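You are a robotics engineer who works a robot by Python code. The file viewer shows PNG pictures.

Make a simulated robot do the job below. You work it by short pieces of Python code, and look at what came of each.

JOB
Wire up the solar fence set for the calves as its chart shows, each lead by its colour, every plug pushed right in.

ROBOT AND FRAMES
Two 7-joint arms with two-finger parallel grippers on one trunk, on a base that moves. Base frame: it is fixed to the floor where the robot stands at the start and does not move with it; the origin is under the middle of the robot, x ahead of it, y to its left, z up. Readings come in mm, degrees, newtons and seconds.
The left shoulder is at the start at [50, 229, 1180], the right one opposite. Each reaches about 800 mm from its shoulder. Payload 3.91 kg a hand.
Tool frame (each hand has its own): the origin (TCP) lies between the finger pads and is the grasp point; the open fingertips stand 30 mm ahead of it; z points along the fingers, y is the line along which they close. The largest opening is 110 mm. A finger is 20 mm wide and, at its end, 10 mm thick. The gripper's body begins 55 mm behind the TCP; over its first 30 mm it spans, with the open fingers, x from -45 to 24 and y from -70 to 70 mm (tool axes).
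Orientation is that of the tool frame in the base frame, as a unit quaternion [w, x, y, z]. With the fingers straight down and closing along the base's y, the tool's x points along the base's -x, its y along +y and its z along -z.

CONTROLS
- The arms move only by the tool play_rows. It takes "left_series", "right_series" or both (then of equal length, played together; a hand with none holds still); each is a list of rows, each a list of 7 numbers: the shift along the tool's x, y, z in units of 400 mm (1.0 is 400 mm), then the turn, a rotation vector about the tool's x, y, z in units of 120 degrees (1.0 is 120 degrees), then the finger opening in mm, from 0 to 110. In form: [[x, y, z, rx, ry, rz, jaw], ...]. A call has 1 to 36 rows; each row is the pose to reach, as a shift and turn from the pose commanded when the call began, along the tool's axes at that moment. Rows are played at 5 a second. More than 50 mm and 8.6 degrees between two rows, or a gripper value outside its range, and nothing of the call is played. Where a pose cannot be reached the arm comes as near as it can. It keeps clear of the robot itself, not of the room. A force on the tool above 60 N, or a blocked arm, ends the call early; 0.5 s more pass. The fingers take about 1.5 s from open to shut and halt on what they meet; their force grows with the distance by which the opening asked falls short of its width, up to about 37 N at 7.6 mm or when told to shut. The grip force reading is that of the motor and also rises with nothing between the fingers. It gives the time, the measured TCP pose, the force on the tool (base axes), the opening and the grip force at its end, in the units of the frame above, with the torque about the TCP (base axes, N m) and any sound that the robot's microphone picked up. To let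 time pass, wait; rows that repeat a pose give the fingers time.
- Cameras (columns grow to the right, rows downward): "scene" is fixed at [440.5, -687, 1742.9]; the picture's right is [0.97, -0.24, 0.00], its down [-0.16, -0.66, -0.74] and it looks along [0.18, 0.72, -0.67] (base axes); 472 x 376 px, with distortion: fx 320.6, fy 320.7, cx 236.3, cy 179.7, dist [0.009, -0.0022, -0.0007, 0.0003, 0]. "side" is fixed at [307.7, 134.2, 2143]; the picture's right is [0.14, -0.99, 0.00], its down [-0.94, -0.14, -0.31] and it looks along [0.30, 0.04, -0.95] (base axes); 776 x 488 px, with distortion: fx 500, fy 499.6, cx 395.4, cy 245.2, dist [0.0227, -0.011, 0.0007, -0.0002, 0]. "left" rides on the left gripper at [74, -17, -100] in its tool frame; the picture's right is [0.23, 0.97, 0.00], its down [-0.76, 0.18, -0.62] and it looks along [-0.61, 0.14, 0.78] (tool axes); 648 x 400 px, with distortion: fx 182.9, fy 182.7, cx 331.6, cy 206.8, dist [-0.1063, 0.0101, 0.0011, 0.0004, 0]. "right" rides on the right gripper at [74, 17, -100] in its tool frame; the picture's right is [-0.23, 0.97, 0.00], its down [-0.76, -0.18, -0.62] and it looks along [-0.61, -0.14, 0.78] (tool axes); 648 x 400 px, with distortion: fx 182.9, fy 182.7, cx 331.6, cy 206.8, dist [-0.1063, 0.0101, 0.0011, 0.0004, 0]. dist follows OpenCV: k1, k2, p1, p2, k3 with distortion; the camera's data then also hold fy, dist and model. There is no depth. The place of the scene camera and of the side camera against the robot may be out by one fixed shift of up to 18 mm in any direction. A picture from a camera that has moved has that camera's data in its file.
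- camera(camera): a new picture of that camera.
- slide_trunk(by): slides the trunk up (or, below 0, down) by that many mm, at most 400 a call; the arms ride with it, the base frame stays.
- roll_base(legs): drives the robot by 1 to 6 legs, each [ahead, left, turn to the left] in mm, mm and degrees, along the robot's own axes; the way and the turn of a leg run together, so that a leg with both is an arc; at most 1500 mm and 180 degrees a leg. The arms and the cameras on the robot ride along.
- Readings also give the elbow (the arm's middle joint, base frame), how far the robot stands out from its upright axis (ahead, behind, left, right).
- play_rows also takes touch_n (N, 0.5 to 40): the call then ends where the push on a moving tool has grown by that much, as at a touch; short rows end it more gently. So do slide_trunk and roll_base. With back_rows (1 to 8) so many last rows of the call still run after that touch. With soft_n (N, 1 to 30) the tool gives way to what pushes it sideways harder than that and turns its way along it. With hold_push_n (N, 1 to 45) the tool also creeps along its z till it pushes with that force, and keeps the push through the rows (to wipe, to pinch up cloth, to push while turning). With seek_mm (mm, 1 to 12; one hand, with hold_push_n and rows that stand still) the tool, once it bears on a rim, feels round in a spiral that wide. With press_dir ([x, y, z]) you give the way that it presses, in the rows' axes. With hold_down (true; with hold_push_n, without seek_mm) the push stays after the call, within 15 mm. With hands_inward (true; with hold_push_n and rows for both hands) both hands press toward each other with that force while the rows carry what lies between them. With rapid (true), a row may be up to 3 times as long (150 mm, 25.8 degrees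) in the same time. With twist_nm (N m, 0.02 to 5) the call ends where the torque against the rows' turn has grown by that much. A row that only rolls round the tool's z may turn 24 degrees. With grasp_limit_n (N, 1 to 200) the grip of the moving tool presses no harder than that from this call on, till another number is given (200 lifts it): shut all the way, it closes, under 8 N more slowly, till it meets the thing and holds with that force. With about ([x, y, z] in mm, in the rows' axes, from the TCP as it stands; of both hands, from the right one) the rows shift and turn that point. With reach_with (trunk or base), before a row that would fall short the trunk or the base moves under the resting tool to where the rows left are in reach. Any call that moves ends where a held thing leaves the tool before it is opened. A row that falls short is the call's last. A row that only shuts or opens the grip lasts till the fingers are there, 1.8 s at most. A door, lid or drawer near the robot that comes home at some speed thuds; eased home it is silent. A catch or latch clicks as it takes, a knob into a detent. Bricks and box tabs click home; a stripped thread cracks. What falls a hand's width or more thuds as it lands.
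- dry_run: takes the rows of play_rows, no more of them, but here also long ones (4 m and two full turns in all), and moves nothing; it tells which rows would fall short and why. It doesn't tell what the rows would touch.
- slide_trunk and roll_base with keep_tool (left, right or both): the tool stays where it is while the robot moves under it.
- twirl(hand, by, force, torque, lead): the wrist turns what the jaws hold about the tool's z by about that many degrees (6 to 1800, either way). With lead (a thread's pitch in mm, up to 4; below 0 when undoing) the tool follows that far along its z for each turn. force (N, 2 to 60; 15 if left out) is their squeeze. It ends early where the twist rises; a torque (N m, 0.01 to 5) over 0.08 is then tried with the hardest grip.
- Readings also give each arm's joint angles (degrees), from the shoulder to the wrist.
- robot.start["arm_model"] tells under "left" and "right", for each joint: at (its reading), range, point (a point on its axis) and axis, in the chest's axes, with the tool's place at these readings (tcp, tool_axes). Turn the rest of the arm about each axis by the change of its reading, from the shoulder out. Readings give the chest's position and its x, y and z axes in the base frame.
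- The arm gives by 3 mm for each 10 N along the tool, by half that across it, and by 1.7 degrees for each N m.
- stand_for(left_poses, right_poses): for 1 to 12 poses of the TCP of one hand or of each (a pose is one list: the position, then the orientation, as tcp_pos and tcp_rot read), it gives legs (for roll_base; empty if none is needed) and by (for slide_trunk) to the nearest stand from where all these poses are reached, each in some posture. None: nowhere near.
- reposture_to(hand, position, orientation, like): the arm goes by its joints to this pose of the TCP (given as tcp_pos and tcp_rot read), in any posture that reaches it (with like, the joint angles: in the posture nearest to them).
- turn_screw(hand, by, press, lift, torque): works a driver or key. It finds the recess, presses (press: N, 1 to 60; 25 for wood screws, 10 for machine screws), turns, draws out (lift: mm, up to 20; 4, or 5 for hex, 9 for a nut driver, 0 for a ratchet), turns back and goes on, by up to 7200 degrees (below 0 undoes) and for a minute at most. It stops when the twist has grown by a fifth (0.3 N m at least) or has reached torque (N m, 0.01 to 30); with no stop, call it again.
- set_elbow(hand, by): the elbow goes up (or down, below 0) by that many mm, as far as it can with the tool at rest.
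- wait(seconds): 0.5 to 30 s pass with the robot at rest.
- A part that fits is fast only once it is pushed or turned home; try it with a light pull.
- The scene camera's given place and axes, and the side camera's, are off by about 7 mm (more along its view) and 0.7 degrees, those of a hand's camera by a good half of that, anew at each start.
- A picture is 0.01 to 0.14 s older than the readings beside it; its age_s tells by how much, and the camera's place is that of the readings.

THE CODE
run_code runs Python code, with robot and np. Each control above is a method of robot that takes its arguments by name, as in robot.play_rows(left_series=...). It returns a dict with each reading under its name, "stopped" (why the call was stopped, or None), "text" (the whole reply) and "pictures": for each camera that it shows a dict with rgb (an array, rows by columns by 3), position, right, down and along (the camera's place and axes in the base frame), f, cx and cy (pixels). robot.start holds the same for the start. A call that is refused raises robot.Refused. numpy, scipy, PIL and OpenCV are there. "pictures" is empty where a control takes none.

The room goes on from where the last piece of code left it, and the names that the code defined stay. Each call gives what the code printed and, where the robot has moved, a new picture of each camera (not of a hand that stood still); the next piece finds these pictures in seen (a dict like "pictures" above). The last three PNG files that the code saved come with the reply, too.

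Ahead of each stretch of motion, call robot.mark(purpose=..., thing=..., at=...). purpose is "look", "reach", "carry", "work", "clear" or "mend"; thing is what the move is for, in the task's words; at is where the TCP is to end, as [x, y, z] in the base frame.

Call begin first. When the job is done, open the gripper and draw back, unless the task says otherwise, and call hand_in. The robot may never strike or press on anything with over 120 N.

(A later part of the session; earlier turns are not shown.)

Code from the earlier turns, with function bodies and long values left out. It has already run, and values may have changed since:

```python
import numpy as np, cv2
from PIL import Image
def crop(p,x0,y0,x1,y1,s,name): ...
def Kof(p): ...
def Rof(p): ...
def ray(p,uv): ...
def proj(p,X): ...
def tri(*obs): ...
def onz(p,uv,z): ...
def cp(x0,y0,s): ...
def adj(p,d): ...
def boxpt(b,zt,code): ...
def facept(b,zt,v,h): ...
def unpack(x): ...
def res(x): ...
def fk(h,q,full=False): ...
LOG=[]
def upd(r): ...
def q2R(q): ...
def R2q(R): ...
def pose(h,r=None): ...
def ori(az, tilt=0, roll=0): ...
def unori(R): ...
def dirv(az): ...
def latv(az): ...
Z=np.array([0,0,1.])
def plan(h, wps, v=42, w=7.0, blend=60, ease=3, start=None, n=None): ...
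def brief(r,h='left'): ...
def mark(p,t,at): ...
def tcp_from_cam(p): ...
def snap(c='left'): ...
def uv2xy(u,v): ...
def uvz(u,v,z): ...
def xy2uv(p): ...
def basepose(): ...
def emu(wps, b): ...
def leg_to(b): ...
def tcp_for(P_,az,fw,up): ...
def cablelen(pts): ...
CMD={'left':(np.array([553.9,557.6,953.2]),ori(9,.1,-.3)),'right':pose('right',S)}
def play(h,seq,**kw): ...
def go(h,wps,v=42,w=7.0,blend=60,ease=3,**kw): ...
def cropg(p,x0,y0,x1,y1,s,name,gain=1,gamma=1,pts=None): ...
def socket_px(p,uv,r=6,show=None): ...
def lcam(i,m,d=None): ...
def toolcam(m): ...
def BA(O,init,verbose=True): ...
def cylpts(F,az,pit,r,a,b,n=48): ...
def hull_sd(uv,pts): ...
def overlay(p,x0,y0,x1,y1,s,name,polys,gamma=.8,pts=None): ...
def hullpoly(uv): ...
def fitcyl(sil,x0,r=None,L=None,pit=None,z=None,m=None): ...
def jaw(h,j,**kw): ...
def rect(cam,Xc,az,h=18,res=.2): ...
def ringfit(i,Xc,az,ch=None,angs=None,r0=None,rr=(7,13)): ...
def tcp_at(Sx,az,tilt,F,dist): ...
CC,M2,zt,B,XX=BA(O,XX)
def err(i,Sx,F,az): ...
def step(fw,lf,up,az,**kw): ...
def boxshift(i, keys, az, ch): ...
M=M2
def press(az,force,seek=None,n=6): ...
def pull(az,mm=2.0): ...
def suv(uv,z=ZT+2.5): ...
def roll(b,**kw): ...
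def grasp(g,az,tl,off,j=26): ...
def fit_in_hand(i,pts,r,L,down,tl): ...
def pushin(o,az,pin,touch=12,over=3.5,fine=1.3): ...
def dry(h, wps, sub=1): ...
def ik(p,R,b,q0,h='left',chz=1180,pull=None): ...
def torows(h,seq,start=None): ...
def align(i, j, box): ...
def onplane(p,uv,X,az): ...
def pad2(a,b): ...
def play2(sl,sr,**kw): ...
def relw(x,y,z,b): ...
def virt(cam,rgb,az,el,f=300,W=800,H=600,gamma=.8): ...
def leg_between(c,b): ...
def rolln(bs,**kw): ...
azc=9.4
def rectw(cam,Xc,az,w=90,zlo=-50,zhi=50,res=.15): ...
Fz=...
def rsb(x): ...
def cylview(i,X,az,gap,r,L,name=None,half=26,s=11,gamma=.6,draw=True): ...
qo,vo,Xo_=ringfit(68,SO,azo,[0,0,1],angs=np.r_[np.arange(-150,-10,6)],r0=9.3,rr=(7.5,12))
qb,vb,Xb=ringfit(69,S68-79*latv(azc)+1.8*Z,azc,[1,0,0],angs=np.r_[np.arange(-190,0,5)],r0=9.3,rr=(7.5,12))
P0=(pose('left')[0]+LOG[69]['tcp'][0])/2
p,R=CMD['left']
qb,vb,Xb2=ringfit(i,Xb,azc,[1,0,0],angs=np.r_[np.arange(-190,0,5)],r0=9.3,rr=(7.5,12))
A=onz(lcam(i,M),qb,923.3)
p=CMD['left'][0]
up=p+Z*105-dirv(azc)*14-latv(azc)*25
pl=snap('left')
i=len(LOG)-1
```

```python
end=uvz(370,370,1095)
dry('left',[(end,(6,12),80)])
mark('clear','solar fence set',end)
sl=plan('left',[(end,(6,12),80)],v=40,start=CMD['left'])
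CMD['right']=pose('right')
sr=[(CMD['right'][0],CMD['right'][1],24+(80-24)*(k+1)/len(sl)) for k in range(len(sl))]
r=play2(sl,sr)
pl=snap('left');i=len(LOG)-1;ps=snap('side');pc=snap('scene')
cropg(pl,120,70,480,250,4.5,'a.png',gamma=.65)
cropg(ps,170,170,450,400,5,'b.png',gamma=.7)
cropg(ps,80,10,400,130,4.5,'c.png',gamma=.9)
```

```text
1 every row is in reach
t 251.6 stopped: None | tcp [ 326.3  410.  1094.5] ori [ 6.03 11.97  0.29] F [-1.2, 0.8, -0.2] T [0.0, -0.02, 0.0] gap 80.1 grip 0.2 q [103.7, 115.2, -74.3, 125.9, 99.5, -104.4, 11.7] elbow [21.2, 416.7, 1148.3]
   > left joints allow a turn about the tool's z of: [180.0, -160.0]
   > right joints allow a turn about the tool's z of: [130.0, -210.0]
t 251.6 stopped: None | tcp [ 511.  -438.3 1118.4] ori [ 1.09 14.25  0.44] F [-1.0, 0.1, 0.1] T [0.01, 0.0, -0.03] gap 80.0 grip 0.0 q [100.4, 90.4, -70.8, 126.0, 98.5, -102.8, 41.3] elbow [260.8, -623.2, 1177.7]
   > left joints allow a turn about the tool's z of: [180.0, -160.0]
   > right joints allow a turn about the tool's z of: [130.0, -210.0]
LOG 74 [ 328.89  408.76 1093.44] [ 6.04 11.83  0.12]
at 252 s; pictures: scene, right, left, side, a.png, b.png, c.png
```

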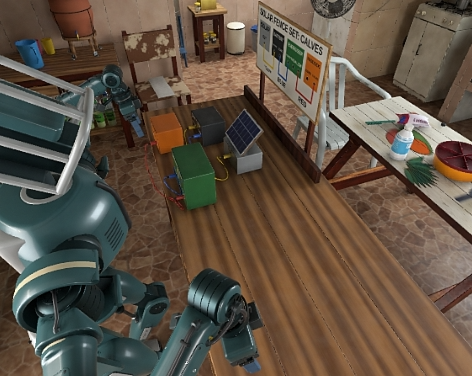

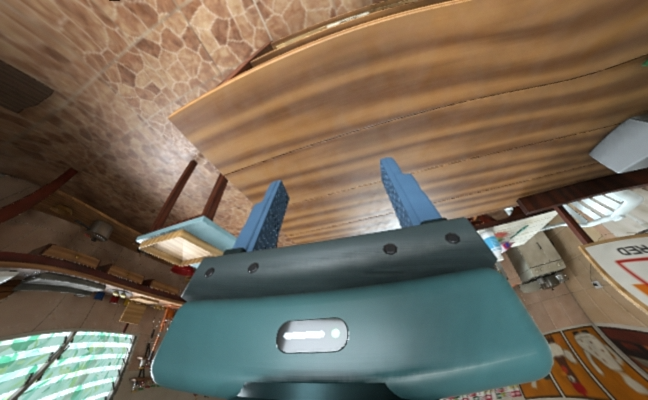

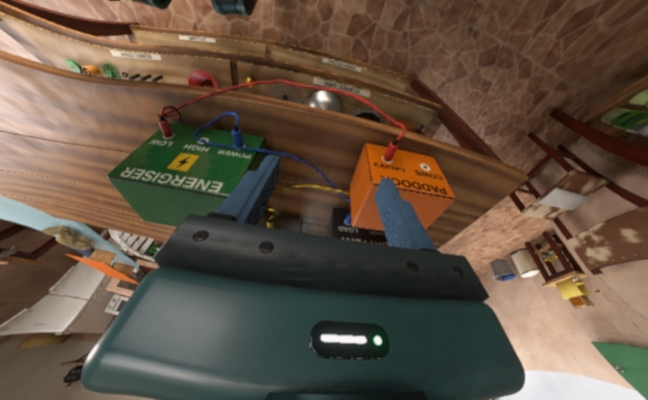

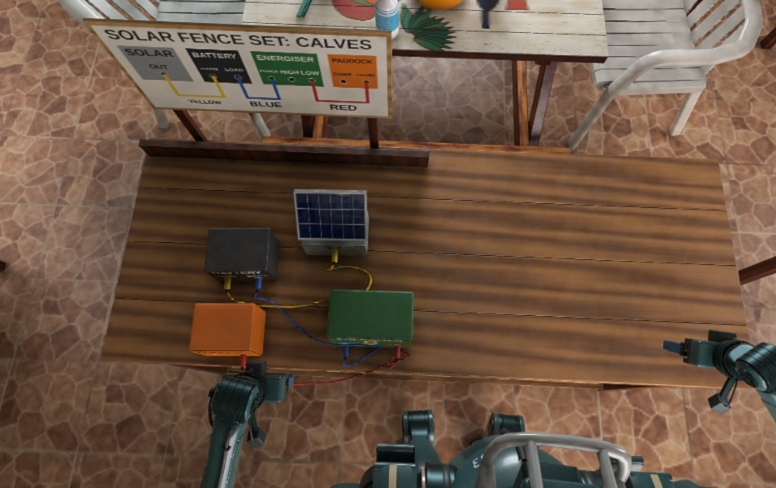

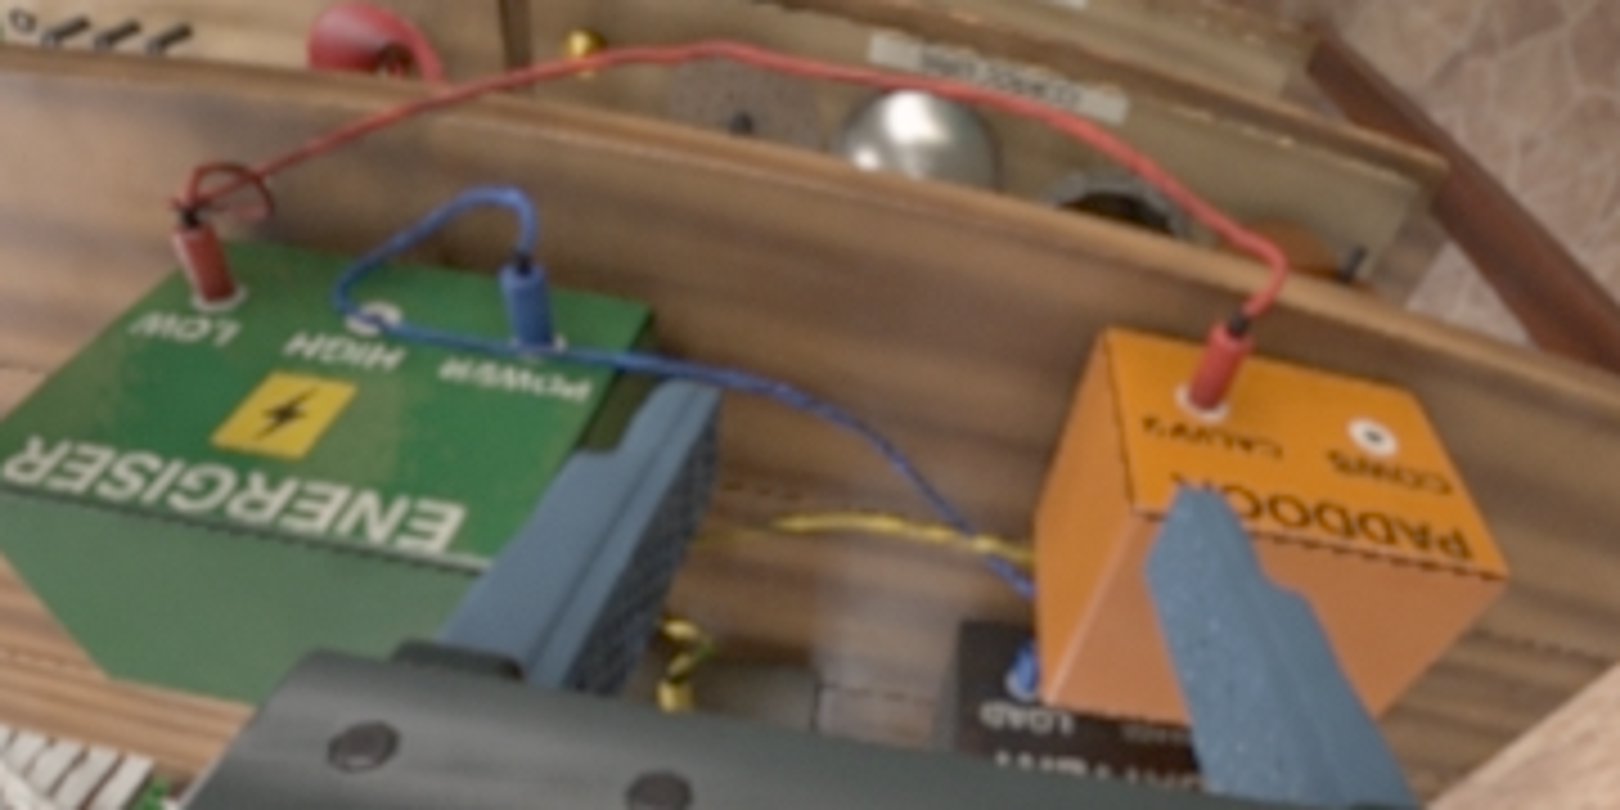

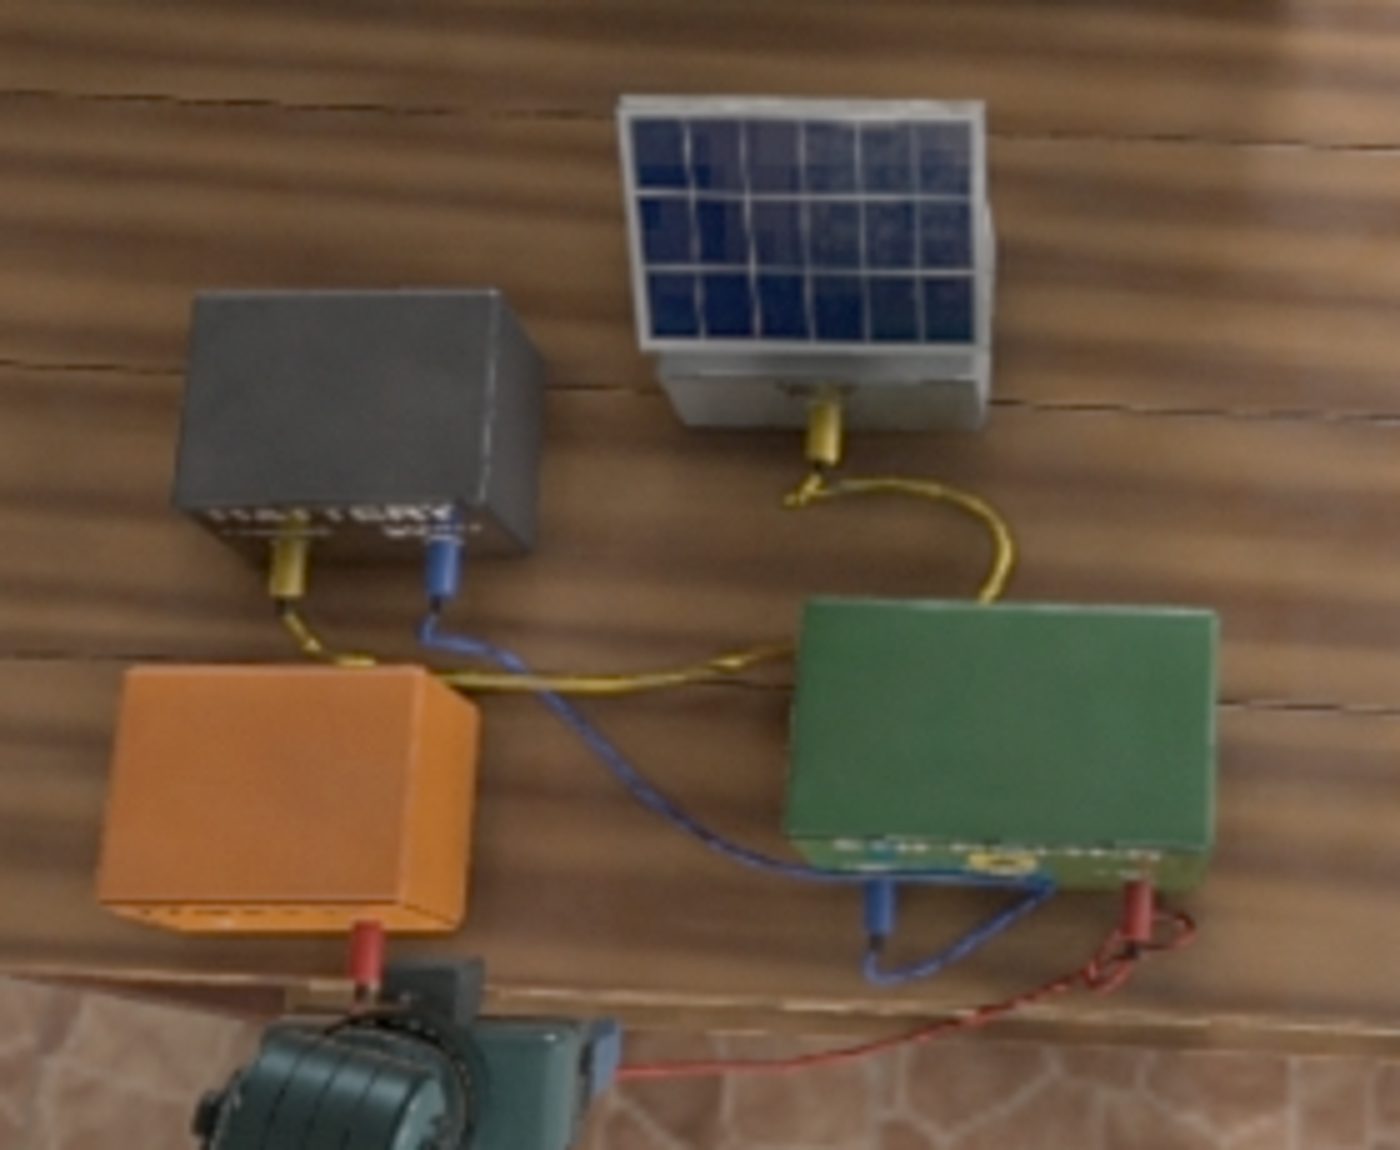

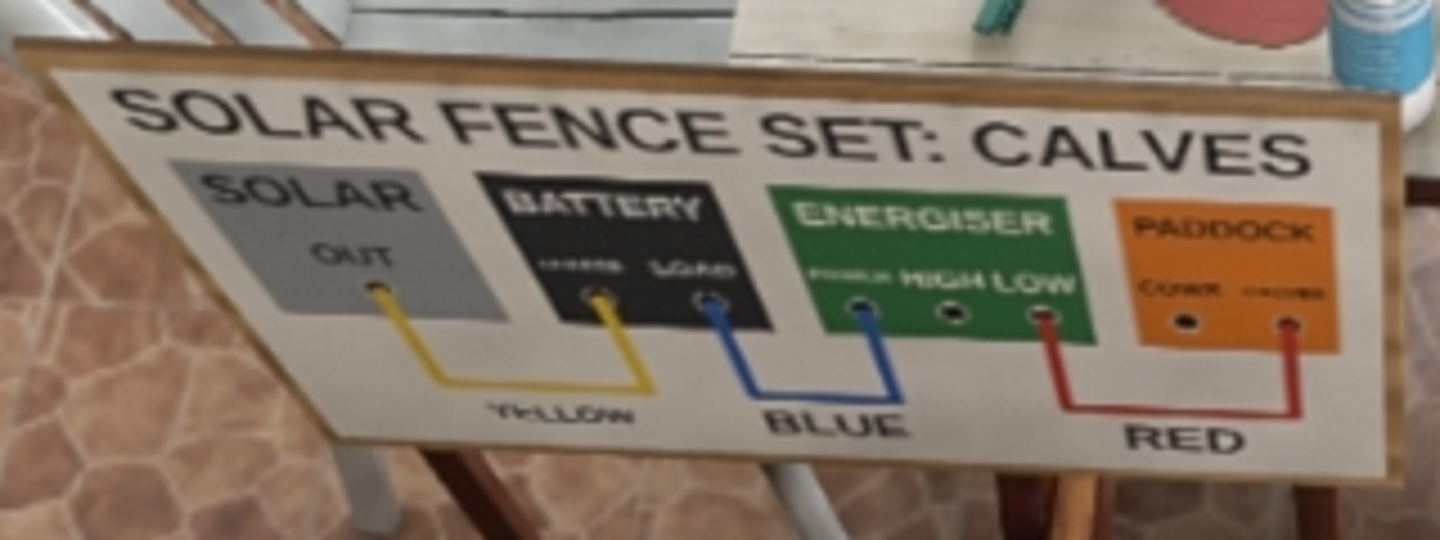

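```python
s0=robot.start['pictures']['side']['rgb'];s1=ps['rgb']
g0=cv2.cvtColor(s0,cv2.COLOR_RGB2GRAY).astype(np.float32);g1=cv2.cvtColor(s1,cv2.COLOR_RGB2GRAY).astype(np.float32)
Image.fromarray(np.vstack([np.array(Image.fromarray(s).crop((170,170,450,390)).resize((1120,880),Image.BICUBIC)) for s in (s0,s1)])).save('a.png')
print('battery LOAD moved',np.linalg.norm((A-XX['LOAD'])[:2]))
cam=lcam(74,M);c=cp(120,70,4.5)
for n,q,k in(('CALVES',(1204,402),'CALVES'),('LOW',(219,293),'LOW'),('HIGH',(374,319),'HIGH')):
    X=onz(cam,c(*q),923.0);print(n,X,np.linalg.norm((X-XX[k])[:2]))
print('OUT',np.linalg.norm((onz(lcam(68,M),qo,923.2)-XX['OUT'])[:2]))
cropg(pl,365,125,415,175,14,'b.png',gamma=.7);cropg(pl,145,100,260,160,10,'c.png',gamma=.7)
```

```text
battery LOAD moved 31.214973841026993
CALVES [381.38 516.36 923.  ] 8.109414529173506
LOW [452.05 158.37 923.  ] 0.9129900966135203
HIGH [446.66 219.62 923.  ] 1.40532618114113
OUT 3.848831645870311
at 252 s; pictures: a.png, b.png, c.png
```

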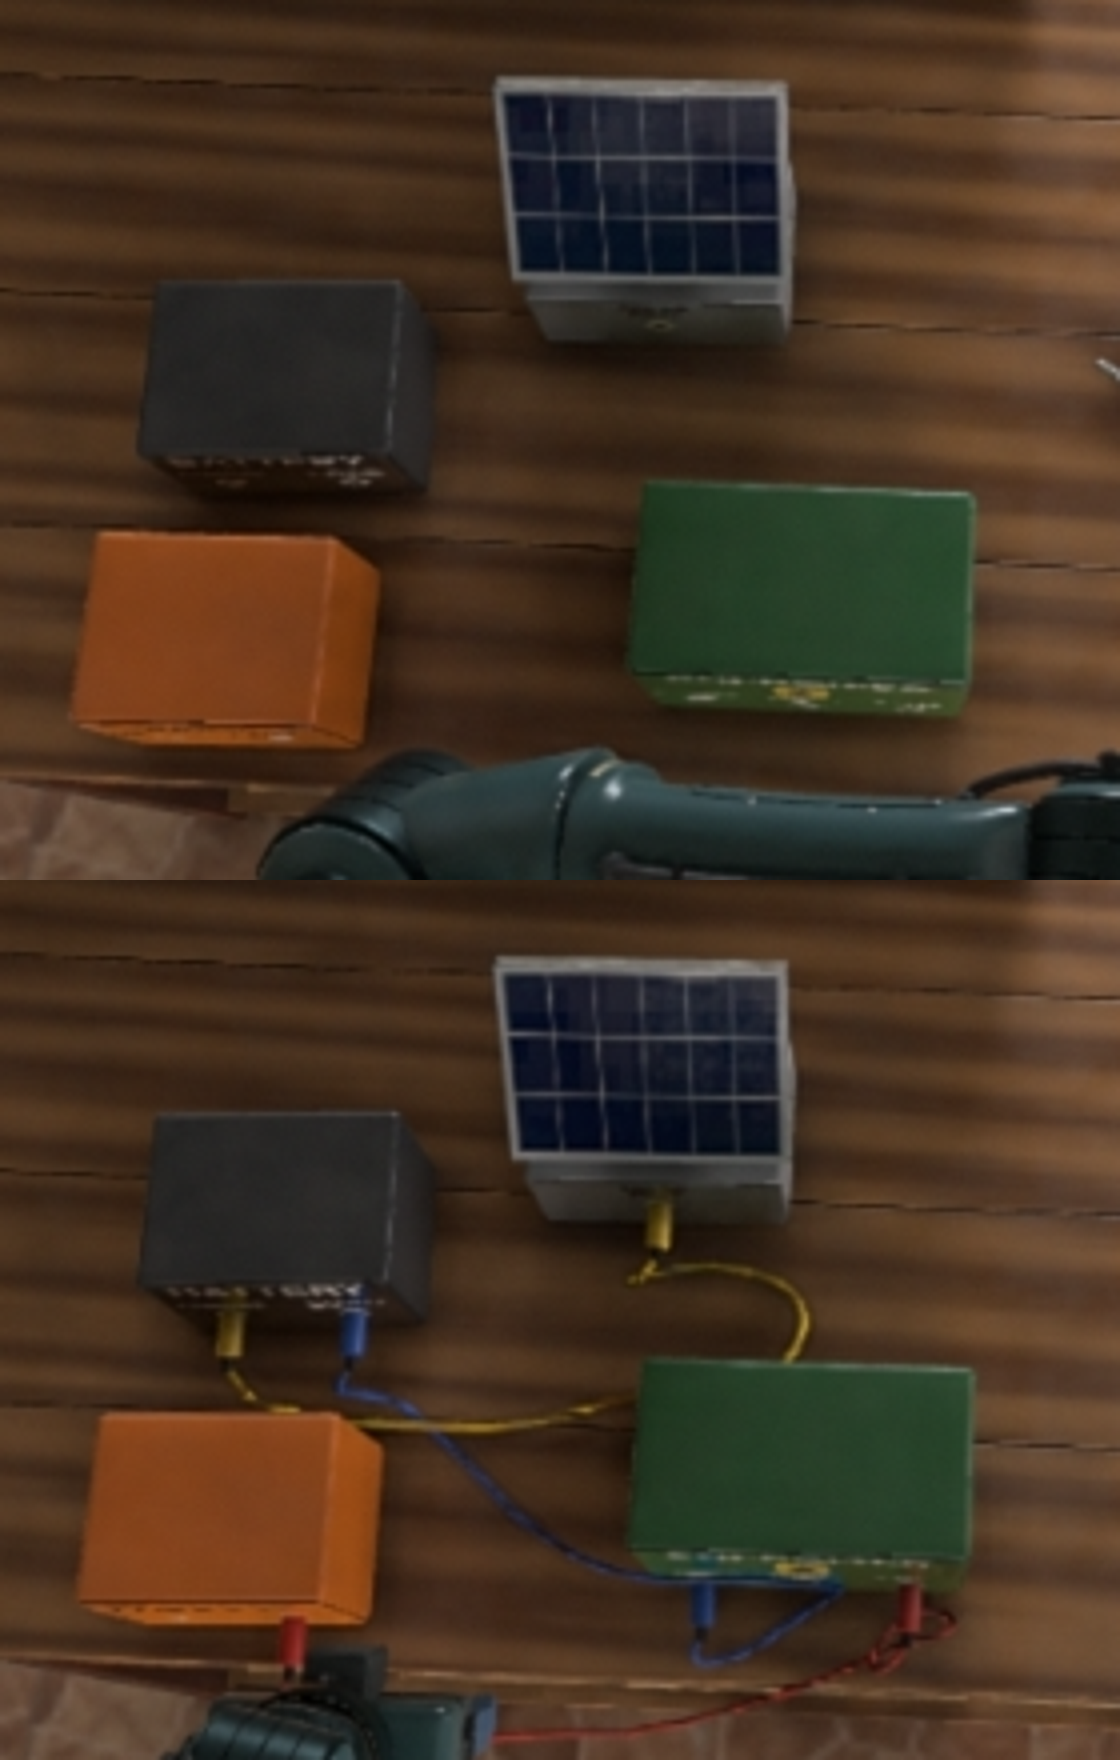

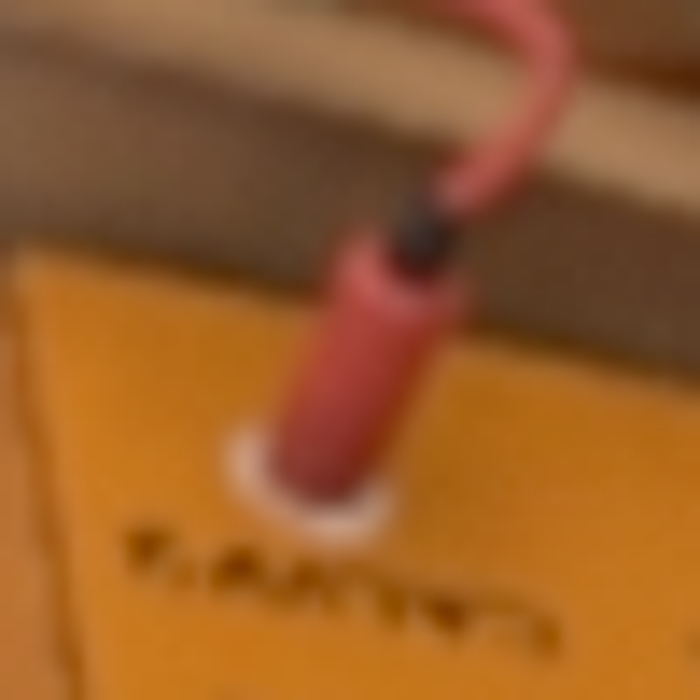

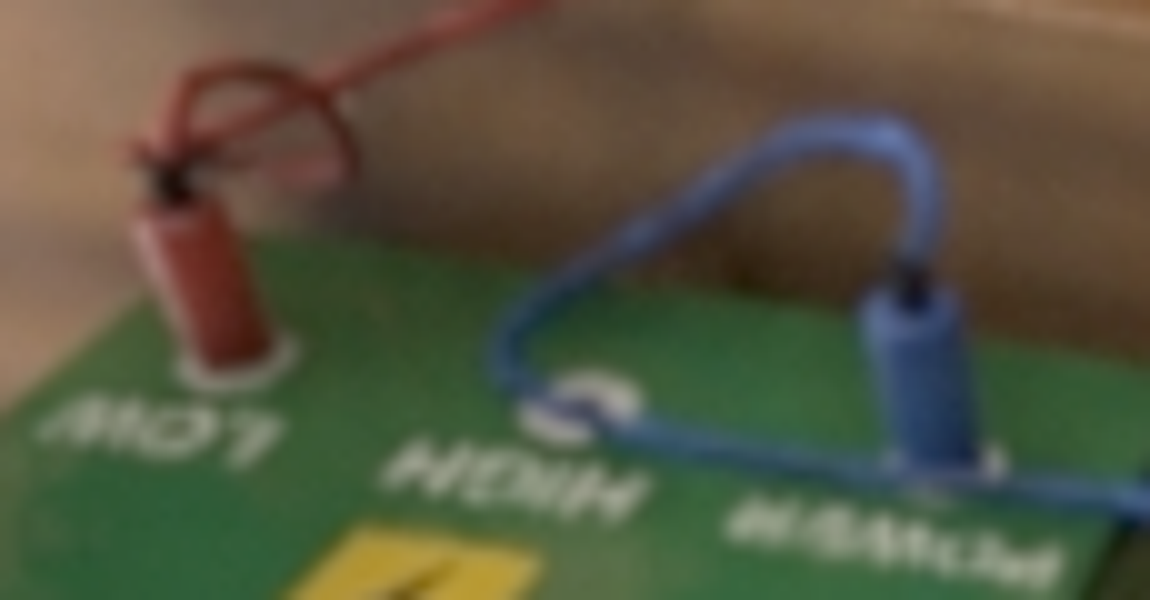

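Request:
hand_in()

```text
Handed in.
```

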